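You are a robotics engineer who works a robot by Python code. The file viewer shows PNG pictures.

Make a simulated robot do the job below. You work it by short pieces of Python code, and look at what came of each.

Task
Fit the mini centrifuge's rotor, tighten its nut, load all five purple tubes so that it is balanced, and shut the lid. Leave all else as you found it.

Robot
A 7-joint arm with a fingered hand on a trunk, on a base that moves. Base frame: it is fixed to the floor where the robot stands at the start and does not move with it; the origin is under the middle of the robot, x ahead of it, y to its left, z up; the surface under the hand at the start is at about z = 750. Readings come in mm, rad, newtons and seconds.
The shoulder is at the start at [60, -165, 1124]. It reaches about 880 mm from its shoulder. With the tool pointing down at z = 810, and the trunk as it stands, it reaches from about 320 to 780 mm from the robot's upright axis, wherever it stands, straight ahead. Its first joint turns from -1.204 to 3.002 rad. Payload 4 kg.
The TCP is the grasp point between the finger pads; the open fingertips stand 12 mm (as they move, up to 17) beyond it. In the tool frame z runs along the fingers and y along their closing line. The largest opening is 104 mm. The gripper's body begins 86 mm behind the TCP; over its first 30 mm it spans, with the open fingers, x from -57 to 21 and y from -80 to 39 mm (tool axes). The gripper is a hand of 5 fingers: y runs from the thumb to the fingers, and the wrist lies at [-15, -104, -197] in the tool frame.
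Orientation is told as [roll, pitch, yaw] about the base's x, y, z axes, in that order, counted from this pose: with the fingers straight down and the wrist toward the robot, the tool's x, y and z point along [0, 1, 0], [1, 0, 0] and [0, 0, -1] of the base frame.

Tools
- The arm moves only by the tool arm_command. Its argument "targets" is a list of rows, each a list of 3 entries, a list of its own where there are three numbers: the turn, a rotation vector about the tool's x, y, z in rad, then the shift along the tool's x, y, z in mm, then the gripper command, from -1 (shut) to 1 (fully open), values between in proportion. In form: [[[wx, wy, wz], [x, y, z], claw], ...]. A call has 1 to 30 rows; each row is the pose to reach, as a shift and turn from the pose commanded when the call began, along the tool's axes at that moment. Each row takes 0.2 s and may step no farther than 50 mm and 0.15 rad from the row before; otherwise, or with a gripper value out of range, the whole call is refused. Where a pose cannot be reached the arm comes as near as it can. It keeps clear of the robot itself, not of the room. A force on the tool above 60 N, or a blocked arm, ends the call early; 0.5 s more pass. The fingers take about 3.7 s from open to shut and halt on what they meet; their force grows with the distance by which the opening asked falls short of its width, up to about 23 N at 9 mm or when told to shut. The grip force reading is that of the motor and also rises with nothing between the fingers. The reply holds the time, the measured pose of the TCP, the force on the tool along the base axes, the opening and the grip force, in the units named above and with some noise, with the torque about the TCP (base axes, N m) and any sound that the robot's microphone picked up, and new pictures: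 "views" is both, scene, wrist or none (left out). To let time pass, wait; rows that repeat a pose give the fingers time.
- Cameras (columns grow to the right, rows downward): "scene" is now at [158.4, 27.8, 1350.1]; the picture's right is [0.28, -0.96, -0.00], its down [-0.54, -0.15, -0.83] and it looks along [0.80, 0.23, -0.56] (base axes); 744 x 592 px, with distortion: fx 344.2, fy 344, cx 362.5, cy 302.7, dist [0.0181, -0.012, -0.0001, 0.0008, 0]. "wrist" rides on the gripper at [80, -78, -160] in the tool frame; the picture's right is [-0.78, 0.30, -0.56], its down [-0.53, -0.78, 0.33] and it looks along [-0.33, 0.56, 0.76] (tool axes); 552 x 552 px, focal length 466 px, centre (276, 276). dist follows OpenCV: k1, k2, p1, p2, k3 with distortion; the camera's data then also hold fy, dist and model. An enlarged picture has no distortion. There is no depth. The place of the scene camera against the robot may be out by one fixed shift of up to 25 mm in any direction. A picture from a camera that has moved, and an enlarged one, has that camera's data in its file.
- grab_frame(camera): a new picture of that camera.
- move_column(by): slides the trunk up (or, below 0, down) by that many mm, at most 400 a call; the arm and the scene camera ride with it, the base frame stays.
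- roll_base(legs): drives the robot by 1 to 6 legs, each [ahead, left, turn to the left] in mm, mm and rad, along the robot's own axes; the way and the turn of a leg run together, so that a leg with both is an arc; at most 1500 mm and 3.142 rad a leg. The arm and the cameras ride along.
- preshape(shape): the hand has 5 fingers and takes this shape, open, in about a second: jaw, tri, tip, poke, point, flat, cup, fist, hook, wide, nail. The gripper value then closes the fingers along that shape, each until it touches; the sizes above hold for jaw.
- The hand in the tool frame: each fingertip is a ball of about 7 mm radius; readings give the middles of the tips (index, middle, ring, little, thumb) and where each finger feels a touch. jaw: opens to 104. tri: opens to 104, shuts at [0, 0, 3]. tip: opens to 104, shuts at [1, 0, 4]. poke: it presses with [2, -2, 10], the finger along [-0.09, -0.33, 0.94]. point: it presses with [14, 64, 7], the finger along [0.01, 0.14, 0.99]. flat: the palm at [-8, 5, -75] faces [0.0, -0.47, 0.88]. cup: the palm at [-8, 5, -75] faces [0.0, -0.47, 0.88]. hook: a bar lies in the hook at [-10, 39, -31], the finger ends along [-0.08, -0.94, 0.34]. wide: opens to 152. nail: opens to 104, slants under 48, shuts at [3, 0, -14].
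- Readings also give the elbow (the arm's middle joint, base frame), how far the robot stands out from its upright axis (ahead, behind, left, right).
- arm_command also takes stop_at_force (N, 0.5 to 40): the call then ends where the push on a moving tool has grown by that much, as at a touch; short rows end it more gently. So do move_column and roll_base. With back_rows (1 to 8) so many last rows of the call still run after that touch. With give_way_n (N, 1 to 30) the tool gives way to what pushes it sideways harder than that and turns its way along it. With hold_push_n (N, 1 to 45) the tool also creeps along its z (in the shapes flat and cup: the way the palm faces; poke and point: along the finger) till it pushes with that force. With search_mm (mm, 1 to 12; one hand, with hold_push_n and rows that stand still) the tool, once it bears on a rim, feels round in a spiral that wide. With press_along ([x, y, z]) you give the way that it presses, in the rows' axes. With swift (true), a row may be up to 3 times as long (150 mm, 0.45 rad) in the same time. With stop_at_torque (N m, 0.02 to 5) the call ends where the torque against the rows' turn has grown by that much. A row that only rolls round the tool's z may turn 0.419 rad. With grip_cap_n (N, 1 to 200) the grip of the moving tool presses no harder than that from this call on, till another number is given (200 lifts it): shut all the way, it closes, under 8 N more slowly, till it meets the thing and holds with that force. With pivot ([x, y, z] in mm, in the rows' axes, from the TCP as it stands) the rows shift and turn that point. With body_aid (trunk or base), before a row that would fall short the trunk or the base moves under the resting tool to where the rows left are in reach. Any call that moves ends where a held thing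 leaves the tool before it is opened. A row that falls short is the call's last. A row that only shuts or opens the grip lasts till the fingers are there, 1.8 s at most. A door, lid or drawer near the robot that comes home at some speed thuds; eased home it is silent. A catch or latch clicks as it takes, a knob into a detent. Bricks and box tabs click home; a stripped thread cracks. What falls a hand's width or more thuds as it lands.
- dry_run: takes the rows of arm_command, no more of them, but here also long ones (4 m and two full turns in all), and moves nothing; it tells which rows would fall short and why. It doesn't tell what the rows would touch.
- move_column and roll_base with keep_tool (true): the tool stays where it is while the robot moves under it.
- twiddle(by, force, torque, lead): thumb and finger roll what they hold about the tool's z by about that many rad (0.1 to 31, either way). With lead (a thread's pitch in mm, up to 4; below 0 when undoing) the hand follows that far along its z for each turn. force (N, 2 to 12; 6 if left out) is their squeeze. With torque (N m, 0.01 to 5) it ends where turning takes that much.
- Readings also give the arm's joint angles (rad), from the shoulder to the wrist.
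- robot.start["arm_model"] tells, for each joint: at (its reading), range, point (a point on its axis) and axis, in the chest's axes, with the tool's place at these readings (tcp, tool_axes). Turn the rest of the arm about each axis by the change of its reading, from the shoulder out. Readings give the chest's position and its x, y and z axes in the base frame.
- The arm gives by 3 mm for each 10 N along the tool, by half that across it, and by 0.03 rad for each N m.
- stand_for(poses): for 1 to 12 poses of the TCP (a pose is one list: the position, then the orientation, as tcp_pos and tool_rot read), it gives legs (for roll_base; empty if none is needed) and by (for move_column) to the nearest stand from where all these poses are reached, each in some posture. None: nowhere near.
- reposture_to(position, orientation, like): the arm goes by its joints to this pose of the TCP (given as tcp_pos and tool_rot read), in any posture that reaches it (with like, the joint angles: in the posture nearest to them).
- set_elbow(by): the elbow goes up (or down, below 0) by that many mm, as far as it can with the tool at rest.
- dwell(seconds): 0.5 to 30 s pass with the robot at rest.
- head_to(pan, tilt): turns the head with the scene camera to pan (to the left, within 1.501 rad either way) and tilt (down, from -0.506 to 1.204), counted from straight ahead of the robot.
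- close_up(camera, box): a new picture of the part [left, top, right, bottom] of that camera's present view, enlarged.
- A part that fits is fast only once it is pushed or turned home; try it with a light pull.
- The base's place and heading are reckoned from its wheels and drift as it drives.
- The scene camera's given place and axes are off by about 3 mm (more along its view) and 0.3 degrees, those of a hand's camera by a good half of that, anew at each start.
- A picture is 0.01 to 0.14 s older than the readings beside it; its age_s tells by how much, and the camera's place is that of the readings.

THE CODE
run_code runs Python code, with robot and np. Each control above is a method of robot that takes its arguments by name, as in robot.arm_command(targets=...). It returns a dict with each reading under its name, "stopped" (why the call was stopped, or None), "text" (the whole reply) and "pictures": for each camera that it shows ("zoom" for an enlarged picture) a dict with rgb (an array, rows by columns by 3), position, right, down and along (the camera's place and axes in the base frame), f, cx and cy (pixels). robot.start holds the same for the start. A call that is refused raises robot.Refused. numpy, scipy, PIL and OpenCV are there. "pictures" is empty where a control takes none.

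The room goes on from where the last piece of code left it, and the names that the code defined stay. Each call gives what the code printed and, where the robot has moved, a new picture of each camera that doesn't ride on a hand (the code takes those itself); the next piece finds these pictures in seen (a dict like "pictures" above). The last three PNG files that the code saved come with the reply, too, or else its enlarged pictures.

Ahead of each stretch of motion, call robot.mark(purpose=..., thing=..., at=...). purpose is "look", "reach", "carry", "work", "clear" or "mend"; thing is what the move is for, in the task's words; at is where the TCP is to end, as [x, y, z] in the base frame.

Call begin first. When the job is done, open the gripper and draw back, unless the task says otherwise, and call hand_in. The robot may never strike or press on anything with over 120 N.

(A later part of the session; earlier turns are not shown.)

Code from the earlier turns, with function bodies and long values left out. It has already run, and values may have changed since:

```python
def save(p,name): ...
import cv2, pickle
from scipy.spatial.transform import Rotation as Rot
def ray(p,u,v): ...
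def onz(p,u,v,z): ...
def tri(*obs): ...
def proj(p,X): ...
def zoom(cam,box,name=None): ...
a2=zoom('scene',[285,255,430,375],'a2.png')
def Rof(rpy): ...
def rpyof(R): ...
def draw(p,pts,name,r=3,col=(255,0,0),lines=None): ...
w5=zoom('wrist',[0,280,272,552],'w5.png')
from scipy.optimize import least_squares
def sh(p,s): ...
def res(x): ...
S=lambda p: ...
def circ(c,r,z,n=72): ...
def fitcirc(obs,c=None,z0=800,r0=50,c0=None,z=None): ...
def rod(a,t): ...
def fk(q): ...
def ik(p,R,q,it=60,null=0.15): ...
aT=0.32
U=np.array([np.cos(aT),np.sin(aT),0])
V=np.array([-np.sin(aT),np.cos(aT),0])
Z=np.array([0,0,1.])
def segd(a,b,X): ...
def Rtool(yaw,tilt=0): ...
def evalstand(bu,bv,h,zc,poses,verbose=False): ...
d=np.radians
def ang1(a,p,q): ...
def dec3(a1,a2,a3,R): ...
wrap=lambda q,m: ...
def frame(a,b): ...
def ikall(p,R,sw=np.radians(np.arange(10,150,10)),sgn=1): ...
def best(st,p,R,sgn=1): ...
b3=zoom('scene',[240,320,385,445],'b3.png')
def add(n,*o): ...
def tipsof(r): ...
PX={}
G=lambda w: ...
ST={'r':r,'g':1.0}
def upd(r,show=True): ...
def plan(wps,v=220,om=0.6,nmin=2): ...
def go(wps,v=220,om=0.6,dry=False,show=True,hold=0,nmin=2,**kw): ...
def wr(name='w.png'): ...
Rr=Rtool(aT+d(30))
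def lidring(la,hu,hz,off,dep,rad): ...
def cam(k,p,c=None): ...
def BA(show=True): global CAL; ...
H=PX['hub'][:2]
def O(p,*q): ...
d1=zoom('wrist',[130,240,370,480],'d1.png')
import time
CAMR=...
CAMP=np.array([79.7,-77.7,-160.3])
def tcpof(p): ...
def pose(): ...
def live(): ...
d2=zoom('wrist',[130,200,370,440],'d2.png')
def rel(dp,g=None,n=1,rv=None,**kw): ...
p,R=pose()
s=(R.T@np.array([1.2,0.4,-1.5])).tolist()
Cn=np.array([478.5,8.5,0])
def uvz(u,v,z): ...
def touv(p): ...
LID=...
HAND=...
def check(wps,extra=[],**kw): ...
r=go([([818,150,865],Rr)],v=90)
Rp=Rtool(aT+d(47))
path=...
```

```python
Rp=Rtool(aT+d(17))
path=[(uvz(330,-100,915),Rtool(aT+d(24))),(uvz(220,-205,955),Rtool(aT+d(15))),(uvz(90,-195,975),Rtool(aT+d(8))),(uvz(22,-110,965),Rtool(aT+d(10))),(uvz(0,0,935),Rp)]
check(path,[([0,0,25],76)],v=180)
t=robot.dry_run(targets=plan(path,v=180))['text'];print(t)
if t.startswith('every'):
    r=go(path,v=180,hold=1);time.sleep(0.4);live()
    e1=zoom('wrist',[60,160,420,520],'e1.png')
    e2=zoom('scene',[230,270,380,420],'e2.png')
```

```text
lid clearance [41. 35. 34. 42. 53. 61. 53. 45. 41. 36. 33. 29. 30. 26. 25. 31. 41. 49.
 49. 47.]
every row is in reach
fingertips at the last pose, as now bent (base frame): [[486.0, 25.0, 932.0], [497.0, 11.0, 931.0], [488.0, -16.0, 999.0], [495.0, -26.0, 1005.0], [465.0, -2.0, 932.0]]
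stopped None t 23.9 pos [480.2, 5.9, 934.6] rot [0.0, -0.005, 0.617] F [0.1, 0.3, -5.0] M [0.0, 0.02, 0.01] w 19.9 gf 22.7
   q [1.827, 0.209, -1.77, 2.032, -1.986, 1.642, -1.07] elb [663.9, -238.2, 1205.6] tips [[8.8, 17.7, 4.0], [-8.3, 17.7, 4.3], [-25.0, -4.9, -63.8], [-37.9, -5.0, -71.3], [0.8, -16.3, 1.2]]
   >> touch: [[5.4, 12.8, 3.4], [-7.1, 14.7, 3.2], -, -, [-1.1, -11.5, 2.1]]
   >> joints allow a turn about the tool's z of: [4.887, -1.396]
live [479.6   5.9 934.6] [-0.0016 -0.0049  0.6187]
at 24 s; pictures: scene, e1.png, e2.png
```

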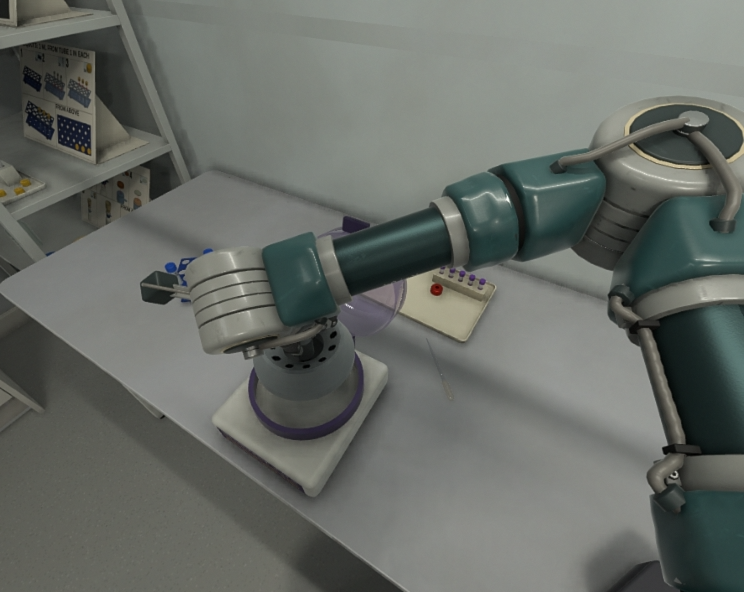

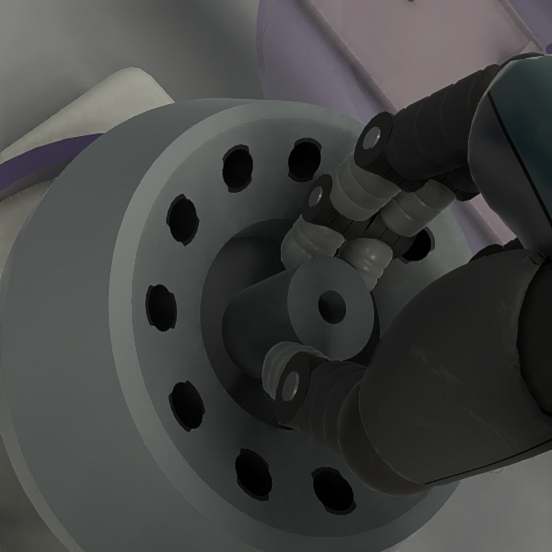

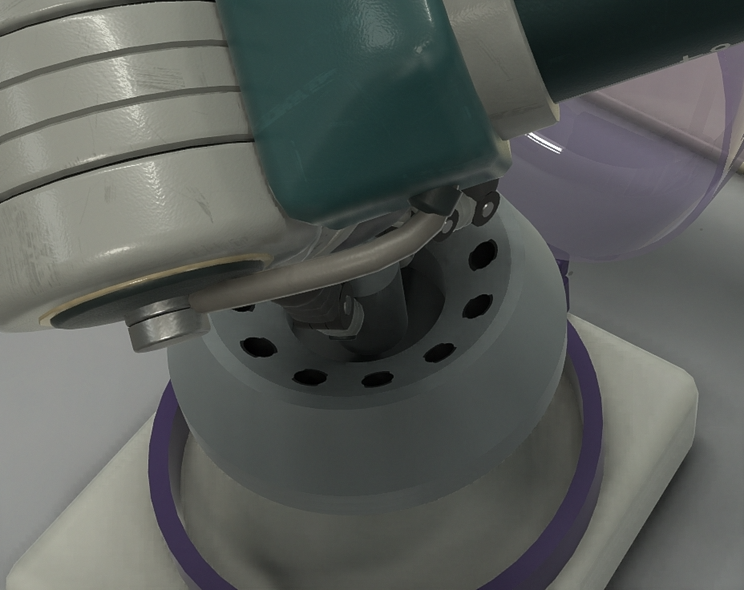

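```python
RH=44.55;ZH=-6.6
def holes(c,ph,tl=(0,0)):
    a=ph+np.arange(12)*np.pi/6
    return np.stack([RH*np.cos(a),RH*np.sin(a),np.full(12,ZH)],1)@Rot.from_rotvec([tl[0],tl[1],0]).as_matrix().T+np.array(c)
def fitrotor(obs,hub,c0,ph0,tilt=True):
    def f(x):
        Hs=holes(x[:3],x[3],x[4:6]);out=[]
        for p,u,v in obs:
            e=proj(p,Hs)-[u,v];out+=list(e[np.argmin((e**2).sum(1))])
        for p,u,v in hub: out+=list(proj(p,x[:3])-[u,v])
        return out+list(x[4:6]*(1 if tilt else 1e4))
    s=least_squares(f,list(c0)+[ph0,0,0],x_scale=[1,1,1,.02,.02,.02]);print('rotor',s.x[:3].round(1),'ph',np.degrees(s.x[3]).round(1),'tilt',s.x[4:].round(3),'res',np.abs(s.fun).max().round(1));return s.x
e1c=cam('w',e1);e2c=cam('s',e2)
ow=O(e1c,(304,160),(237,168),(183,220),(161,308),(187,405),(253,474),(334,490));os_=O(e2c,(259,347),(310,378),(377,379),(439,352),(479,306),(483,255))
xw=fitrotor(ow,O(e1c,(332,307)),[480,7,940],d(-27.7));xs=fitrotor(os_,[],[480,7,940],d(-27.7),False);xb=fitrotor(ow+os_,O(e1c,(332,307)),[480,7,940],d(-27.7))
ring=[circ(Cn,94.3,832),circ(Cn,86.2,832)]
b3c=cam('s',b3);a2c=cam('S',a2);w5c=cam('W',w5)
print('ring outer top',fitcirc(O(a2c,(366,81),(95,310),(637,305),(368,535))+O(w5c,(392,300),(160,77))+O(b3c,(365,57),(67,325),(611,265),(315,537)),c0=Cn[:2]))
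print('ring inner top',fitcirc(O(a2c,(366,97),(117,310),(616,305),(368,512))+O(w5c,(374,300),(160,93))+O(b3c,(365,73),(90,325),(589,265),(315,512)),c0=Cn[:2]))
draw(e1c,None,'e1.png',lines=ring);draw(e2c,None,'e2.png',lines=ring)
```

```text
rotor [482.1   6.4 939.4] ph -27.6 tilt [-0.002  0.009] res 0.6
rotor [484.1   5.7 938.3] ph -27.8 tilt [-0.  0.] res 1.2
rotor [483.4   6.3 937.6] ph -27.3 tilt [-0.002 -0.004] res 3.0
ring outer top (array([479.1,   8.3]), np.float64(93.4), np.float64(833.3), np.float64(0.5))
ring inner top (array([479.3,   8.6]), np.float64(85.8), np.float64(832.7), np.float64(0.84))
at 24 s; pictures: e1.png, e2.png
```

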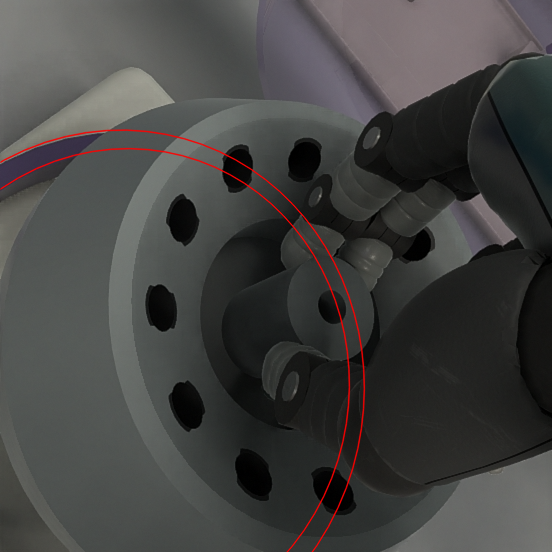

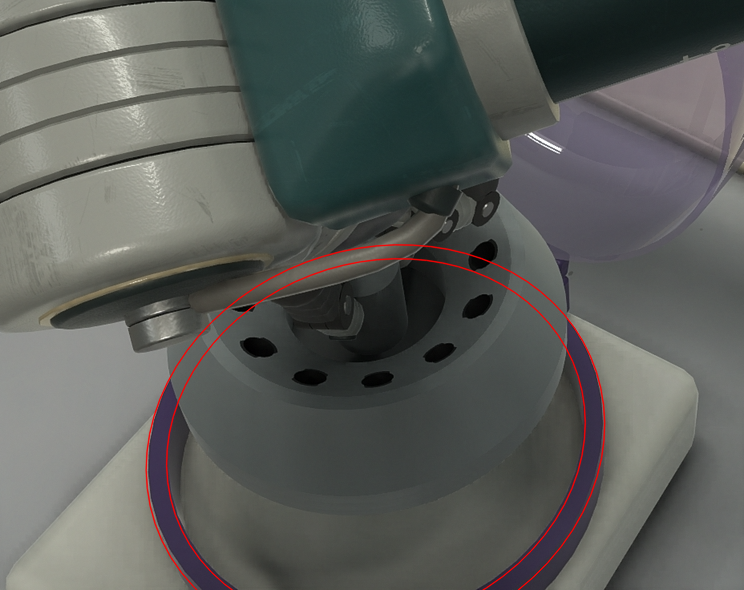

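```python
pE,RE=pose();hubT=RE.T@(np.array([483,6.2,938.5])-pE);print(hubT)
r=rel([-4.0,2.3,-12],n=3,hold=1);time.sleep(0.4);p,R=live();print(p+R@hubT)
def darkblobs(p,thr=28,amin=40):
    g=cv2.GaussianBlur(p['rgb'].astype(np.float32).mean(2),(0,0),1.0);n,lab,stt,cen=cv2.connectedComponentsWithStats((g<thr).astype(np.uint8))
    return [(cen[i],stt[i,4]) for i in range(1,n) if stt[i,4]>amin]
def autoholes(pc,c,ph,thr=28,tol=4):
    Hs=holes(c,ph);q=proj(pc,Hs);B=darkblobs(pc,thr);out=[]
    for i in range(12):
        a=ph+i*np.pi/6;n=np.array([-np.sin(d(35))*np.cos(a),-np.sin(d(35))*np.sin(a),np.cos(d(35))]);v=pc['position']-Hs[i];D=np.linalg.norm(v);ca=-(v@pc['along'])/D
        sc=pc['f']/D;A=np.pi*36*sc*sc*(n@v/D)/ca**3
        for cen,ar in B:
            if np.linalg.norm(cen-q[i])<tol*sc and 0.7*A<ar<1.3*A: out.append((pc,*cen))
    return out
e3=zoom('scene',[230,280,380,430],'e3.png');e3c=cam('s',e3)
o=autoholes(e3c,p+R@hubT,d(-27.6));print(len(o));fitrotor(o,[],p+R@hubT,d(-27.6),False)
```

```text
[-1.71668578  2.97178859 -3.87629399]
stopped None t 24.8 pos [474.6, 8.9, 923.3] rot [0.0, -0.005, 0.617] F [-0.1, 0.5, -4.1] M [-0.03, 0.02, -0.03] w 19.9 gf 23.0
   q [1.805, 0.183, -1.787, 2.016, -2.009, 1.635, -1.052] elb [657.7, -231.7, 1201.1] tips [[8.8, 17.7, 4.0], [-8.3, 17.7, 4.3], [-25.0, -4.9, -63.8], [-37.9, -5.0, -71.3], [0.8, -16.3, 1.2]]
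   >> touch: [[6.2, 13.1, 4.0], [-6.6, 14.0, 3.6], -, -, [-1.2, -11.1, 1.6]]
   >> joints allow a turn about the tool's z of: [4.887, -1.396]
live [474.    9.  922.7] [-0.0028 -0.0067  0.6173]
[477.41284836   9.35507092 926.64668284]
6
rotor [478.9  11.2 924.4] ph -27.8 tilt [0. 0.] res 0.4
at 25 s; pictures: scene, e3.png
```

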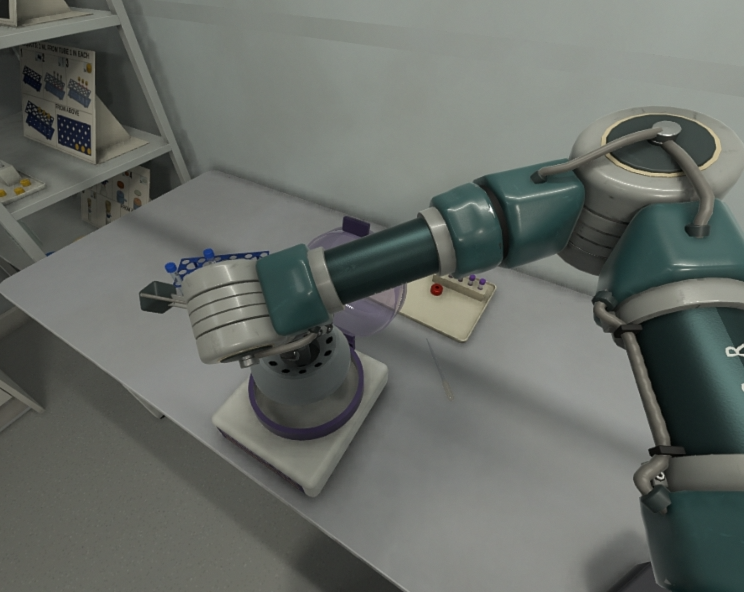

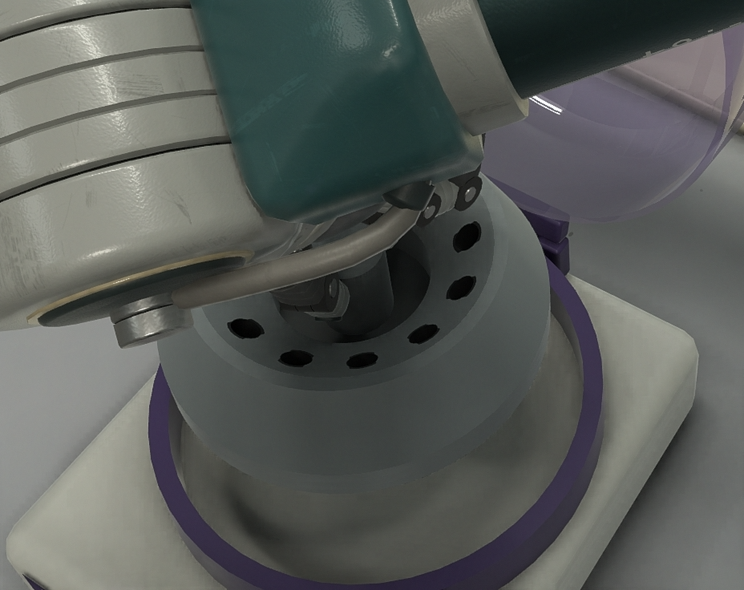

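```python
def rows_(dps,g=None):
    p,R=pose();g=ST['g'] if g is None else g
    return [[[0,0,0],(R.T@np.array(dp,float)).tolist(),g] for dp in dps]
r=upd(robot.arm_command(targets=rows_([[1.2,-0.6,-z] for z in(1,3,5,7,9,12,15,19,23)]),stop_at_force=4));live()
e4=zoom('wrist',[130,200,370,440],'e4.png')
```

```text
stopped None t 27.1 pos [474.8, 9.0, 901.1] rot [-0.001, -0.003, 0.617] F [-2.4, -1.8, -3.2] M [-0.05, 0.05, 0.01] w 19.2 gf 23.0
   q [1.768, 0.176, -1.827, 2.014, -2.054, 1.616, -1.03] elb [659.1, -226.5, 1187.9] tips [[8.8, 17.7, 4.0], [-8.3, 17.7, 4.3], [-25.0, -4.9, -63.8], [-37.9, -5.0, -71.3], [0.8, -16.3, 1.2]]
   >> touch: [[6.2, 13.0, 2.5], [-7.3, 14.1, 3.7], -, -, [-0.4, -10.5, 3.0]]
   >> joints allow a turn about the tool's z of: [4.887, -1.396]
live [474.7   7.2 900. ] [-0.0024 -0.0031  0.6174]
at 27 s; pictures: scene, e4.png
```

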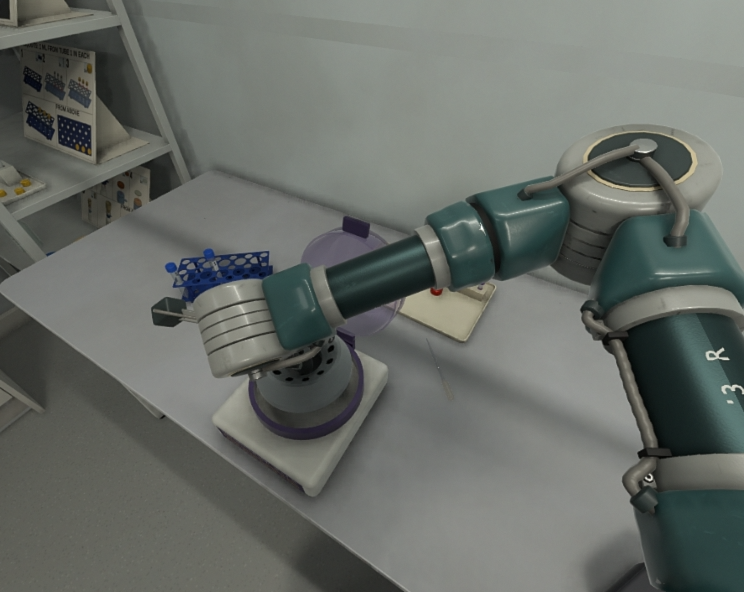

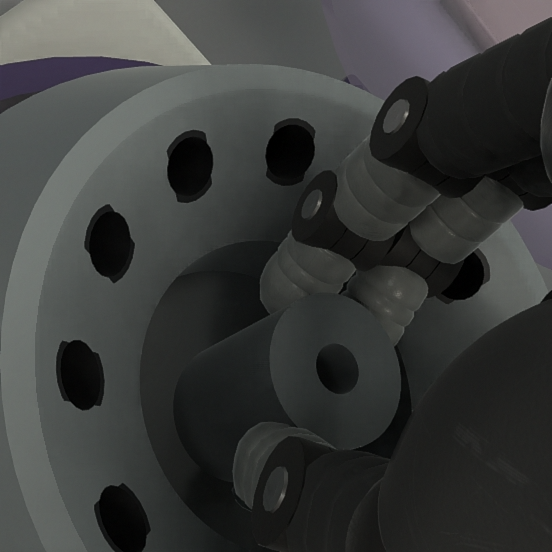

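```python
r=upd(robot.arm_command(targets=rows_([[-0.7,-0.5,-z] for z in(4,9,14,19,24,29,33,36,38,40,42,44,46)]),stop_at_force=9));live()
e4=zoom('wrist',[130,200,370,440],'e4.png')
```

```text
stopped stopped in row 13: the force on the tool changed by as much as was asked; the commanded pose now lies on the row's line, as far along as the tool got t 30.3 pos [474.0, 8.7, 861.3] rot [0.0, -0.008, 0.616] F [-1.1, -0.9, -0.7] M [-0.01, 0.02, 0.02] w 19.2 gf 22.9
   q [1.707, 0.157, -1.894, 2.0, -2.138, 1.587, -0.984] elb [656.6, -220.8, 1162.9] tips [[8.6, 16.3, 2.9], [-8.3, 17.7, 4.3], [-25.0, -4.9, -63.8], [-37.9, -5.0, -71.3], [0.8, -16.3, 1.2]]
   >> touch: [[6.1, 12.5, 2.8], [-7.7, 13.3, 2.7], -, -, [-1.2, -10.7, 1.9]]
   >> joints allow a turn about the tool's z of: [4.538, -1.396]
   >> stopped in row 13: the force on the tool changed by as much as was asked; the commanded pose now lies on the row's line, as far along as the tool got
live [473.3   9.2 861.4] [-0.0008 -0.0062  0.6175]
at 30 s; pictures: scene, e4.png
```

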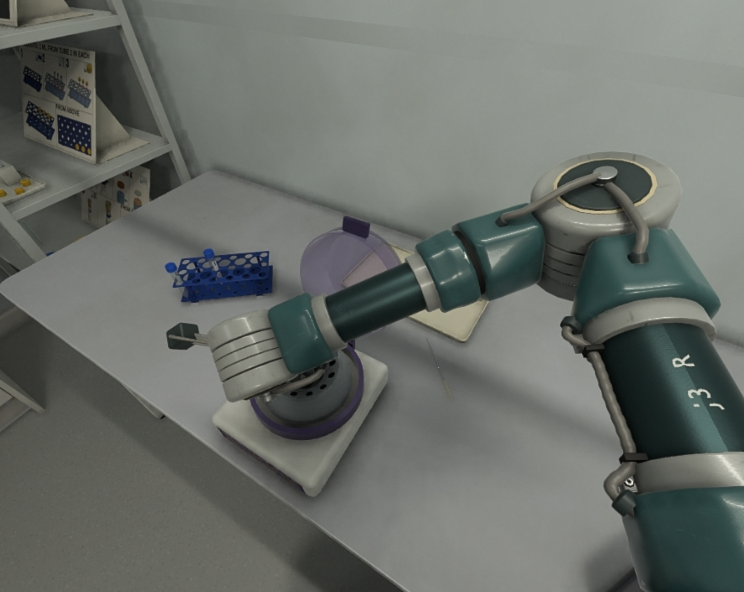

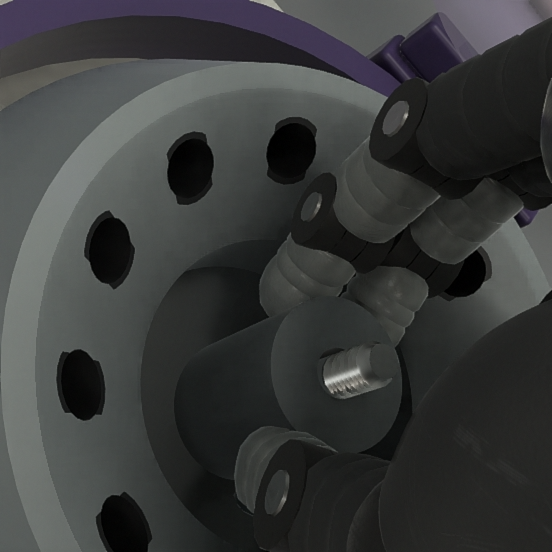

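```python
e5=zoom('wrist',[60,160,420,520],'e5.png');e5c=cam('w',e5);e4c=cam('w',e4)
p,R=pose();o=autoholes(e5c,p+R@hubT,d(-25));print(len(o))
x=fitrotor(o,O(e4c,(338,371)),p+R@hubT,d(-25))
for z in(874,876,878,880): print(z,onz(e4c,381,366,z).round(1))
e6=zoom('wrist',[240,310,340,410],'e6.png')
print(R.T@(x[:3]-p))
```

```text
7
rotor [475.3   9.1 866.6] ph -25.9 tilt [-0.009 -0.002] res 1.4
874 [478.7   7.  874. ]
876 [477.1   7.3 876. ]
878 [475.5   7.6 878. ]
880 [474.    7.9 880. ]
[-1.27002589  1.60193278 -5.25791723]
at 30 s; pictures: e5.png, e6.png
```

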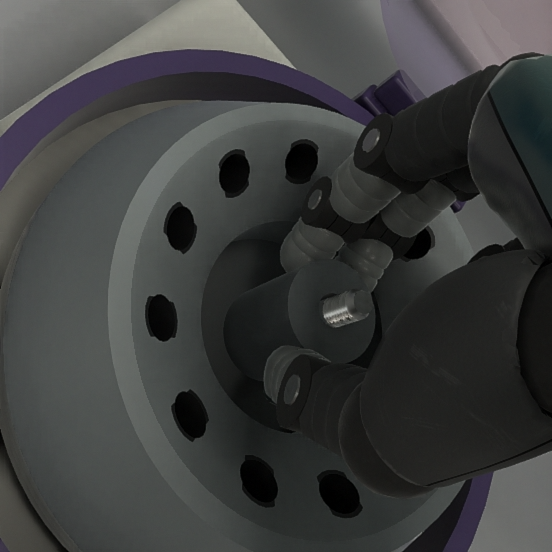

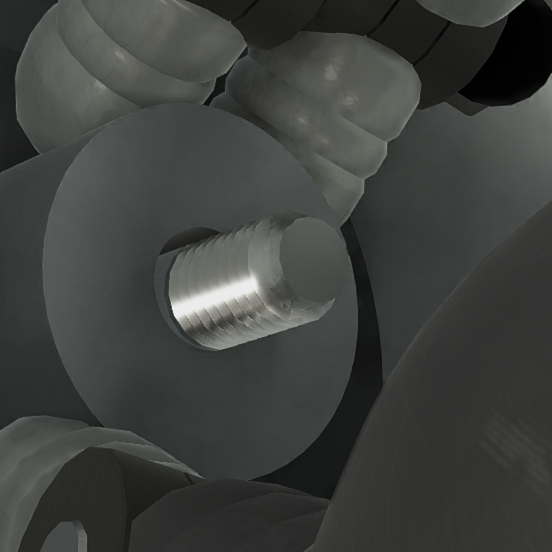

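```python
pSeat,RSeat=pose()
robot.mark(purpose='clear',thing='rotor',at=[490,-30,935])
rows=rows_([[0,0,0]],G(33))+rows_([[0,0,8],[0,0,25]],G(34))+rows_([[3,-8,50],[10,-26,68],[14,-38,73]],G(40))
r=upd(robot.arm_command(targets=rows));
robot.mark(purpose='reach',thing='rotor nut',at=[856,42,768])
r=upd(robot.preshape(shape='tip'));ST['g']=1.0
def toolpt(p,u,v,x):
    pp,R=tcpof(p);o,dd=ray(cam('w',p),u,v);o=R.T@(o-pp);dd=R.T@dd;return (o+dd*(x-o[0])/dd[0]).round(1)
print(toolpt(e5,317,197,16.5),toolpt(e5,371,141,17),toolpt(e5,292,389,10))
print(toolpt(d1,328,79,16),toolpt(d1,256,451,10))
f0=wr('f0.png');f1=zoom('scene',[230,280,400,440],'f1.png')
```

```text
stopped None t 32.8 pos [487.4, -29.6, 933.3] rot [0.001, -0.003, 0.618] F [-0.1, 0.6, -0.4] M [0.01, -0.01, 0.02] w 40.3 gf 0.1
   q [1.838, 0.284, -1.778, 2.155, -1.99, 1.656, -1.025] elb [680.5, -259.5, 1207.5] tips [[9.4, 28.0, 4.2], [-7.3, 27.1, 4.1], [-25.9, -7.3, -56.4], [-37.3, -7.8, -61.1], [0.2, -28.0, 2.9]]
   >> joints allow a turn about the tool's z of: [4.887, -1.396]
stopped None t 33.7 pos [487.4, -29.5, 933.2] rot [0.001, -0.003, 0.618] F [-0.3, 0.1, 0.8] M [0.0, 0.01, -0.03] w 100.7 gf 0.1
   q [1.838, 0.284, -1.778, 2.155, -1.99, 1.658, -1.025] elb [676.7, -256.8, 1208.5] tips [[1.4, 55.6, 3.1], [-8.8, -3.7, -44.1], [-25.9, -7.3, -56.4], [-36.5, -7.8, -62.5], [0.3, -59.2, 2.3]]
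[ 16.5  25.2 -10.1] [ 17.   34.7 -30.6] [ 10.  -27.4 -20.3]
[16.  33.4 -9.4] [ 10.  -35.1 -19.3]
at 34 s; pictures: scene, f0.png, f1.png
```

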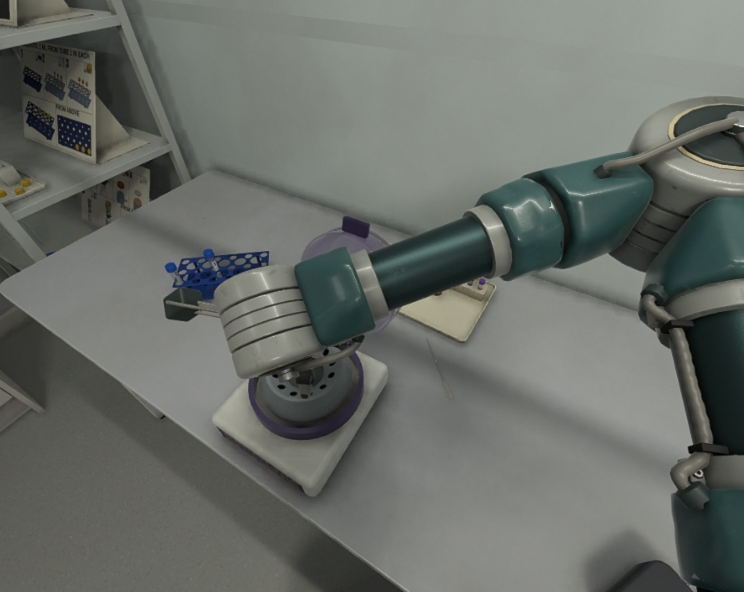

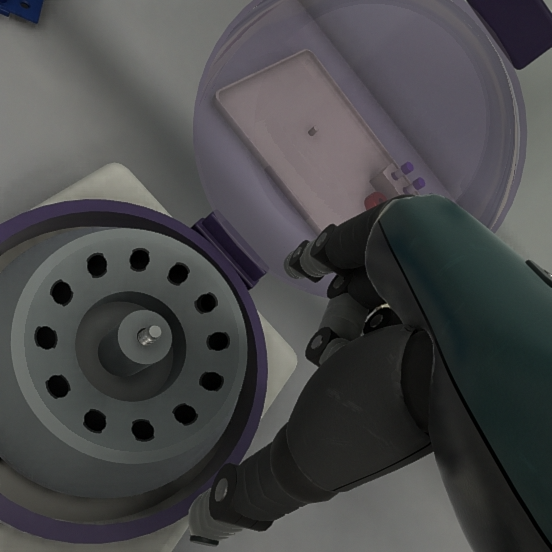

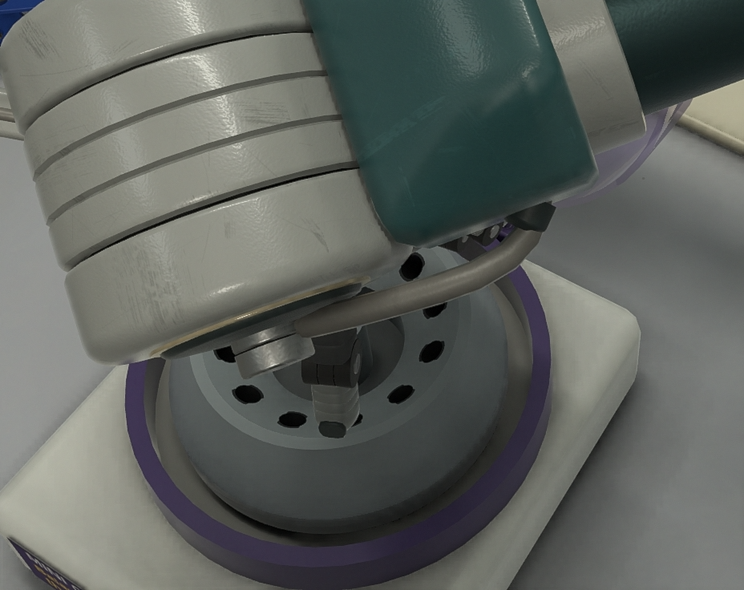

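```python
f2=zoom('wrist',[5,215,265,475],'f2.png');f2c=cam('w',f2)
f3=zoom('wrist',[270,90,360,180],'f3.png')
f4=zoom('wrist',[270,220,420,370],'f4.png')
o=autoholes(f2c,[477,8.5,865],d(-25.9));print(len(o));x=fitrotor(o,[],[477,8.5,865],d(-25.9));x=fitrotor(o,[],[477,8.5,865],d(-25.9),False)
o2=autoholes(cam('s',f1),[477,8.5,865],d(-25.9));print(len(o2));fitrotor(o2,[],[477,8.5,865],d(-25.9),False);fitrotor(o+o2,[],[477,8.5,865],d(-25.9),False)
print(toolpt(f0,317,343,-1),toolpt(f0,336,283,-1),toolpt(f0,374,319,-18))
```

```text
12
rotor [476.    6.2 867.2] ph -26.1 tilt [-0.004  0.   ] res 0.2
rotor [476.    6.2 867.2] ph -26.1 tilt [-0.  0.] res 0.4
5
rotor [478.2   8.3 865.5] ph -26.0 tilt [-0.  0.] res 0.3
rotor [476.1   6.2 867.6] ph -26.0 tilt [-0.  0.] res 4.0
[ -1.    3.8 -30.6] [ -1.   31.  -31.9] [-18.   22.2 -38.2]
at 34 s; pictures: f2.png, f3.png, f4.png
```

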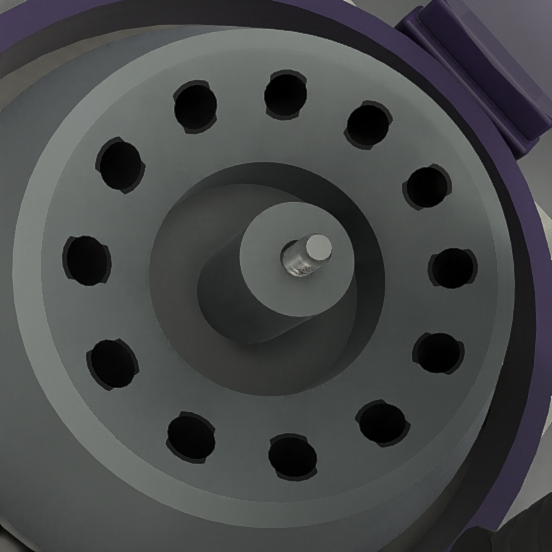

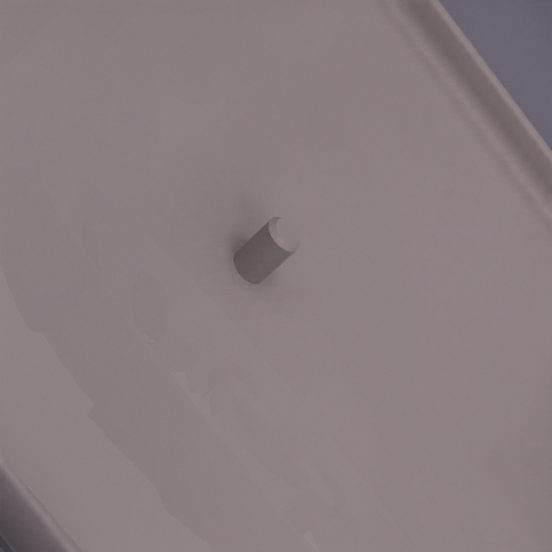

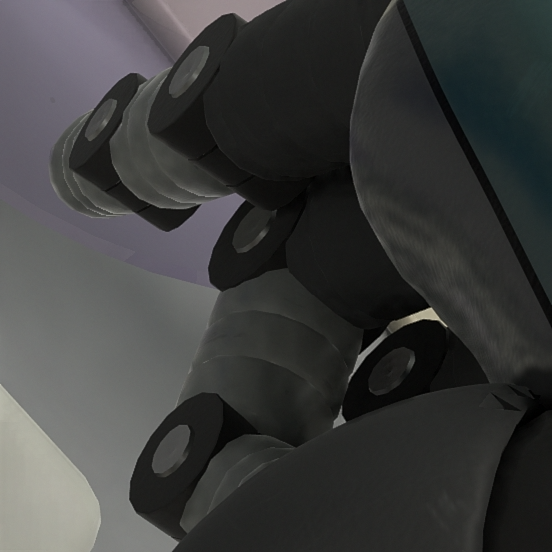

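```python
def fingers(w):
    t=w/2+7
    return {'idx1':([0.5,t,3.5],[1,t+7.5,-10],7.8),'idx2':([1,t+7.5,-10],[2,t*0.7+22,-31],8.5),'th':([0,-t,2],[0,-t-10,-20],9.5),
     'mid':([-9,4,-31],[-9,31,-32],8.8),'ring':([-26,-2,-41],[-26,22,-38],8.8),'lit':([-38,-3,-50],[-40,14,-48],8.5)}
def cyld(X,c,rad,ztop):
    dr=np.linalg.norm(X[:,:2]-c[:2],axis=1)-rad;dz=X[:,2]-ztop
    return np.where((dr>0)&(dz>0),np.hypot(dr,dz),np.maximum(dr,dz))
def rackd(X):
    q=X-PX['rackTL'];a=np.stack([np.maximum(-(q@U),q@U-27),np.maximum(q@V,-(q@V)-125),q[:,2]],1)
    return np.linalg.norm(np.maximum(a,0),axis=1)+np.minimum(a.max(1),0)
def trayclear(p,R,w,tubes=('t1','t2','t3','t4','t5')):
    o={}
    for n,(a,b,rad) in fingers(w).items():
        X=np.linspace(a,b,12)@R.T+p
        o[n]=round(float(min([cyld(X,PX[t],6.6,803.3).min() for t in tubes]+[rackd(X).min()])-rad),1)
    return o
def bestq(p,R):
    b=np.array(ST['r']['chest position']);Rb=np.array(ST['r']['chest axes']).T
    o=ikall(Rb.T@(np.array(p,float)-b),Rb.T@R)
    if not o: return -9,0,None,None
    s,q,m,E,W=max(o,key=lambda x:x[2]);E=Rb@E+b;W=Rb@W+b
    return round(m,2),round(min(segd(E,W,LID)-45,np.linalg.norm(LID-(p+R@[80,-78,-160]),axis=1).min()-25)),q.round(2),E.round(0)
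for y in(42,48,54,60):
    for t in(0,-8,-14):
        R=Rtool(aT+d(y),d(t));p=np.array([856.2,41.7,765.5])-R@[0,0,3]
        print(y,t,trayclear(p,R,36),bestq(p,R)[:3])
```

```text
42 0 {'idx1': -1.0, 'idx2': -2.1, 'th': 39.3, 'mid': 0.5, 'ring': 0.0, 'lit': 4.8} (np.float64(0.25), 40, array([ 1.46,  0.52, -1.94,  0.95, -1.65,  0.55, -2.75]))
42 -8 {'idx1': 0.2, 'idx2': -0.6, 'th': 39.4, 'mid': 5.1, 'ring': 2.7, 'lit': 10.4} (np.float64(0.44), 25, array([ 1.47,  0.49, -1.95,  1.  , -1.91,  0.62, -2.56]))
42 -14 {'idx1': 1.2, 'idx2': 0.5, 'th': 39.5, 'mid': 8.7, 'ring': 5.1, 'lit': 15.0} (np.float64(0.53), 14, array([ 1.47,  0.47, -1.96,  1.02, -2.06,  0.69, -2.47]))
48 0 {'idx1': 1.6, 'idx2': 0.7, 'th': 37.5, 'mid': 3.3, 'ring': -1.5, 'lit': 4.7} (np.float64(0.0), 42, array([ 1.37,  0.54, -1.74,  0.92, -1.63,  0.61, -3.  ]))
48 -8 {'idx1': 3.2, 'idx2': 2.5, 'th': 37.6, 'mid': 8.1, 'ring': 1.7, 'lit': 10.3} (np.float64(0.27), 27, array([ 1.55,  0.47, -2.14,  0.98, -1.67,  0.49, -2.73]))
48 -14 {'idx1': 4.4, 'idx2': 3.7, 'th': 37.6, 'mid': 11.9, 'ring': 5.1, 'lit': 15.2} (np.float64(0.42), 18, array([ 1.55,  0.45, -2.15,  1.02, -1.89,  0.54, -2.56]))
54 0 {'idx1': 4.8, 'idx2': 4.0, 'th': 35.4, 'mid': 6.4, 'ring': -3.2, 'lit': 4.7} (np.float64(-0.23), 48, array([ 1.29,  0.54, -1.53,  0.88, -1.63,  0.69, -3.23]))
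54 -8 {'idx1': 6.5, 'idx2': 5.8, 'th': 35.5, 'mid': 11.3, 'ring': 1.5, 'lit': 10.6} (np.float64(0.02), 29, array([ 1.54,  0.48, -2.14,  0.96, -1.5 ,  0.45, -2.98]))
54 -14 {'idx1': 7.4, 'idx2': 7.0, 'th': 35.6, 'mid': 15.1, 'ring': 5.6, 'lit': 15.7} (np.float64(0.25), 19, array([ 1.55,  0.47, -2.15,  1.02, -1.78,  0.48, -2.75]))
60 0 {'idx1': 8.1, 'idx2': 7.4, 'th': 33.2, 'mid': 9.5, 'ring': -3.8, 'lit': 4.8} (np.float64(-0.45), 55, array([ 1.21,  0.52, -1.33,  0.82, -1.65,  0.78, -3.46]))
60 -8 {'idx1': 9.6, 'idx2': 9.2, 'th': 33.4, 'mid': 14.5, 'ring': 2.1, 'lit': 11.3} (np.float64(-0.23), 35, array([ 1.37,  0.54, -1.74,  0.94, -1.63,  0.6 , -3.24]))
60 -14 {'idx1': 10.2, 'idx2': 10.5, 'th': 33.4, 'mid': 18.1, 'ring': 6.8, 'lit': 15.0} (np.float64(0.01), 23, array([ 1.55,  0.48, -2.15,  1.  , -1.63,  0.43, -3.  ]))
at 34 s; pictures: none, as the robot has not moved
```

```python
Rn=Rtool(aT+d(47),d(-10));pn=np.array([856.2,41.7,765.3])-Rn@[0.5,0,3]
path=[(uvz(70,-140,955),Rtool(aT+d(14)),G(70)),(uvz(210,-175,935),Rtool(aT+d(24),d(-4)),G(45)),(uvz(335,-115,870),Rtool(aT+d(42),d(-9)),G(38)),(pn+[0,0,35],Rn,G(38))]
check(path)
t=robot.dry_run(targets=plan(path))['text'];print(t)
if t.startswith('every'):
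    r=go(path,hold=1);time.sleep(0.4);live()
    g1=zoom('wrist',[150,230,390,470],'g1.png')
    g2=zoom('scene',[400,215,500,310],'g2.png')
    g3=zoom('scene',[240,320,385,445],'g3.png')
    draw(cam('w',g1),tipsof(r),'g1.png',lines=[circ(PX['nut'],14,770),circ(PX['nut'],4.2,771.3)])
```

```text
lid clearance [88. 71. 52. 38. 34. 42. 53. 70. 55. 35. 14. 10. 13. 16.]
every row is in reach
fingertips at the last pose, as now bent (base frame): [[880.0, 94.0, 800.0], [856.0, 39.0, 848.0], [868.0, 30.0, 862.0], [876.0, 25.0, 870.0], [832.0, -11.0, 801.0]]
stopped None t 37.3 pos [857.8, 45.0, 804.1] rot [-0.167, -0.001, 1.141] F [0.3, -1.1, 0.2] M [-0.03, -0.03, 0.01] w 36.2 gf 0.0
   q [1.548, 0.581, -1.93, 1.175, -1.946, 0.682, -2.595] elb [730.8, -342.3, 1110.6] tips [[-0.3, 25.4, 4.4], [-9.4, -2.2, -46.9], [-25.1, -6.6, -55.0], [-36.5, -7.8, -62.5], [-0.3, -26.7, 3.6]]
   >> joints allow a turn about the tool's z of: [1.745, -0.175]
live [856.1  44.3 803.4] [-0.1697 -0.0028  1.1416]
at 37 s; pictures: scene, g2.png, g3.png, g1.png
```

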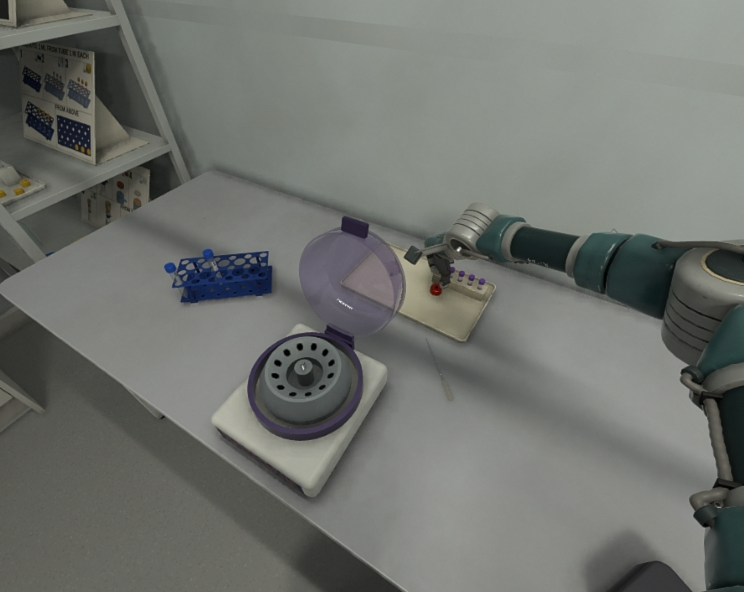

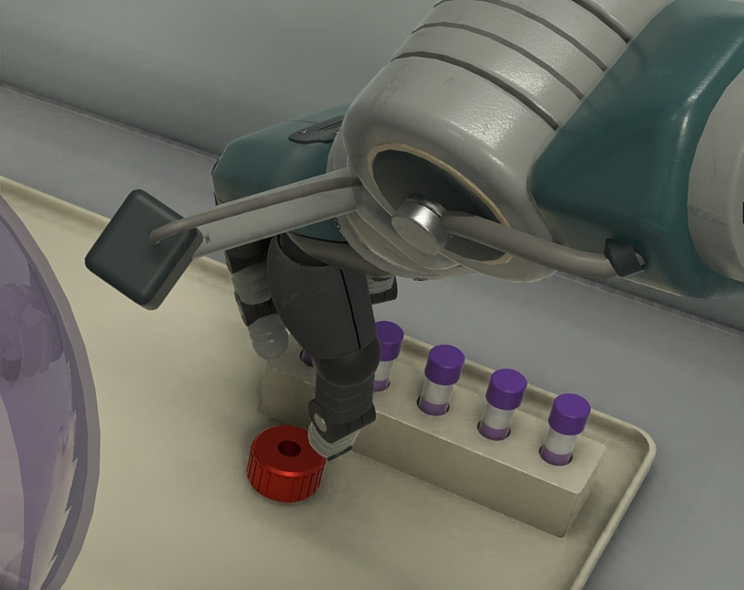

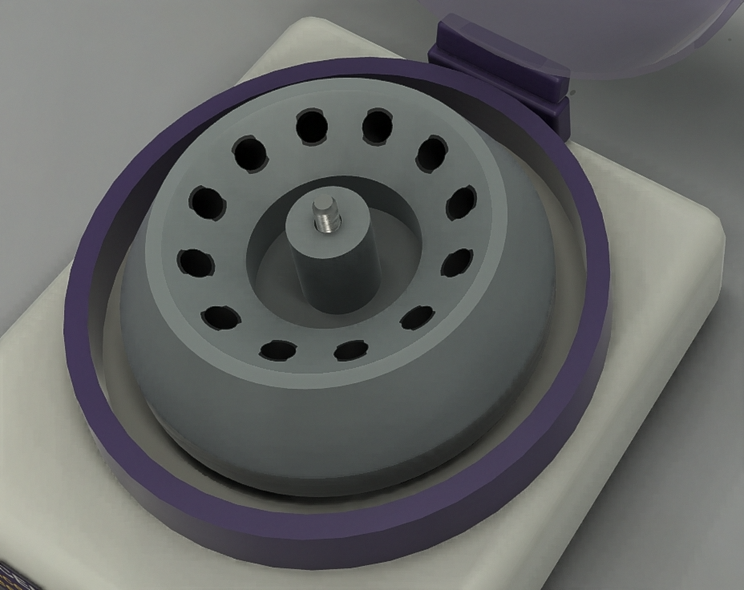

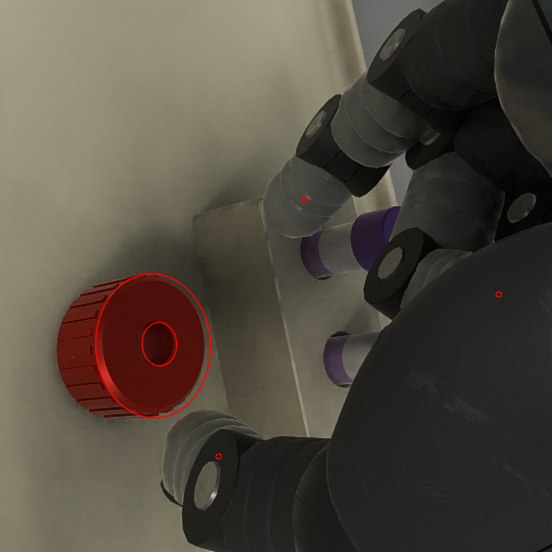

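```python
rG=r
r=upd(robot.arm_command(targets=rows_([[0,-2.2,-z] for z in(5,10,15,20,25,30,34)]),stop_at_force=4));time.sleep(0.3);p,R=live()
g4=zoom('wrist',[180,240,380,440],'g4.png')
draw(cam('w',g4),tipsof(r),'g4.png',lines=[circ(PX['nut'],14,770),circ(PX['nut'],4.2,771.3)])
g5=zoom('scene',[405,240,485,305],'g5.png')
print(R.T@(np.array([856.2,41.7,765.3])-p))
```

```text
stopped None t 39.2 pos [856.1, 40.8, 768.8] rot [-0.167, -0.001, 1.139] F [0.2, 0.8, 0.1] M [0.01, -0.02, -0.01] w 36.2 gf 0.0
   q [1.489, 0.565, -1.941, 1.14, -1.991, 0.63, -2.564] elb [728.4, -337.2, 1090.2] tips [[-0.3, 25.4, 4.4], [-9.4, -2.2, -46.9], [-25.1, -6.6, -55.0], [-36.5, -7.8, -62.5], [-0.3, -26.7, 3.6]]
   >> joints allow a turn about the tool's z of: [1.571, -0.175]
live [855.9  39.8 768.7] [-1.6940e-01 -8.0000e-04  1.1386e+00]
[1.04672759 1.82430672 3.26737871]
at 39 s; pictures: scene, g4.png, g5.png
```

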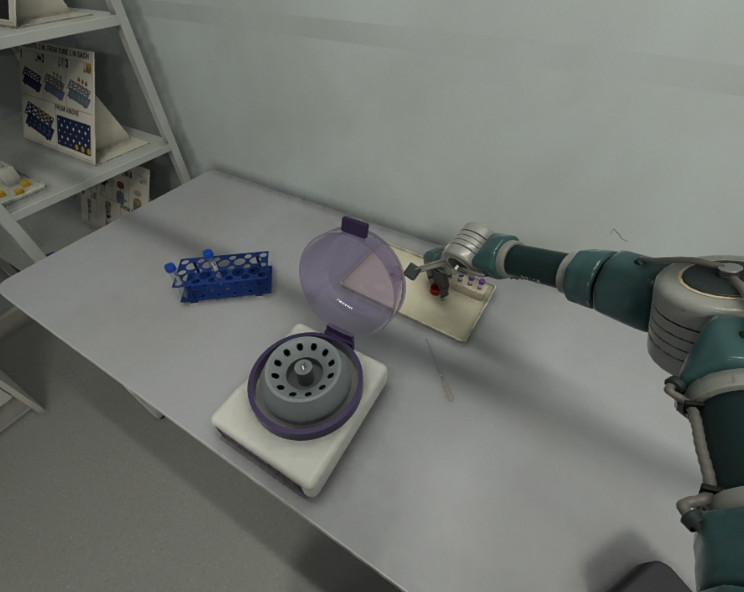

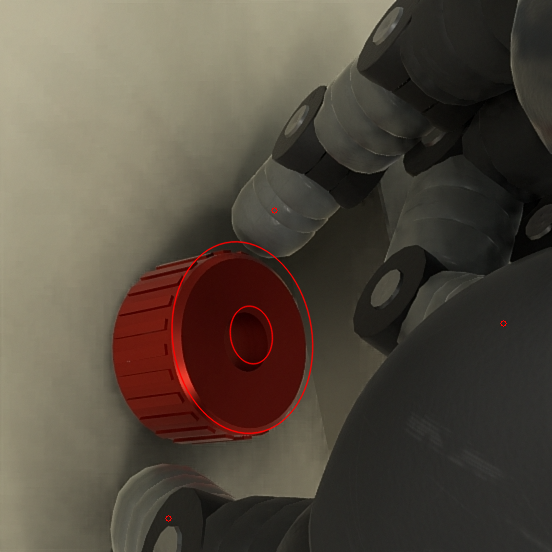

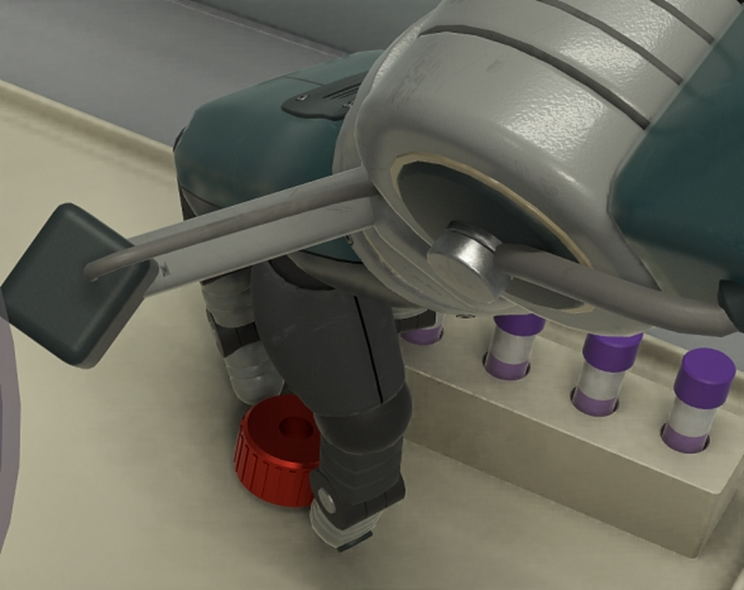

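```python
r=upd(robot.arm_command(targets=rows_([[0,0,0],[0,0,0]],-1),grip_cap_n=10));ST['g']=-1
g6=zoom('wrist',[180,240,380,440],'g6.png');pN,RN=live()
if 18<r['gripper_width']<30:
    robot.mark(purpose='carry',thing='rotor nut',at=[477,8,880])
    r=upd(robot.arm_command(targets=rows_([[0,0,z] for z in(5,13,24,36,45)])))
    g7=zoom('wrist',[180,240,380,440],'g7.png')
    g8=zoom('scene',[405,235,495,305],'g8.png')
```

```text
stopped None t 40.9 pos [856.0, 40.8, 768.8] rot [-0.167, -0.001, 1.139] F [-0.6, -0.2, -0.5] M [-0.04, 0.07, -0.03] w 19.2 gf 9.8
   q [1.489, 0.565, -1.941, 1.14, -1.991, 0.632, -2.564] elb [728.4, -337.2, 1090.2] tips [[0.8, 14.7, 4.4], [-7.2, -2.5, -53.6], [-25.5, -7.9, -62.2], [-36.4, -7.5, -67.6], [0.3, -19.1, 2.7]]
   >> mean force: [0.18, 0.24, -0.13]
   >> touch: [[0.9, 11.6, 4.2], -, -, -, [0.2, -13.3, 3.4]]
   >> joints allow a turn about the tool's z of: [1.571, -0.175]
live [855.8  39.8 768.7] [-1.6950e-01 -6.0000e-04  1.1388e+00]
stopped None t 42.3 pos [856.6, 39.0, 814.2] rot [-0.167, -0.001, 1.141] F [0.1, -0.4, -0.6] M [-0.01, 0.02, 0.01] w 20.7 gf 10.3
   q [1.566, 0.602, -1.922, 1.208, -1.948, 0.703, -2.594] elb [731.8, -346.0, 1116.1] tips [[0.8, 14.7, 4.4], [-7.3, -2.0, -58.5], [-24.8, -3.5, -66.2], [-37.1, -4.2, -71.1], [1.1, -18.9, 3.8]]
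   >> touch: [[1.4, 10.0, 3.8], -, -, -, [0.7, -14.6, 2.9]]
   >> joints allow a turn about the tool's z of: [1.745, -0.175]
at 42 s; pictures: scene, g6.png, g7.png, g8.png
```

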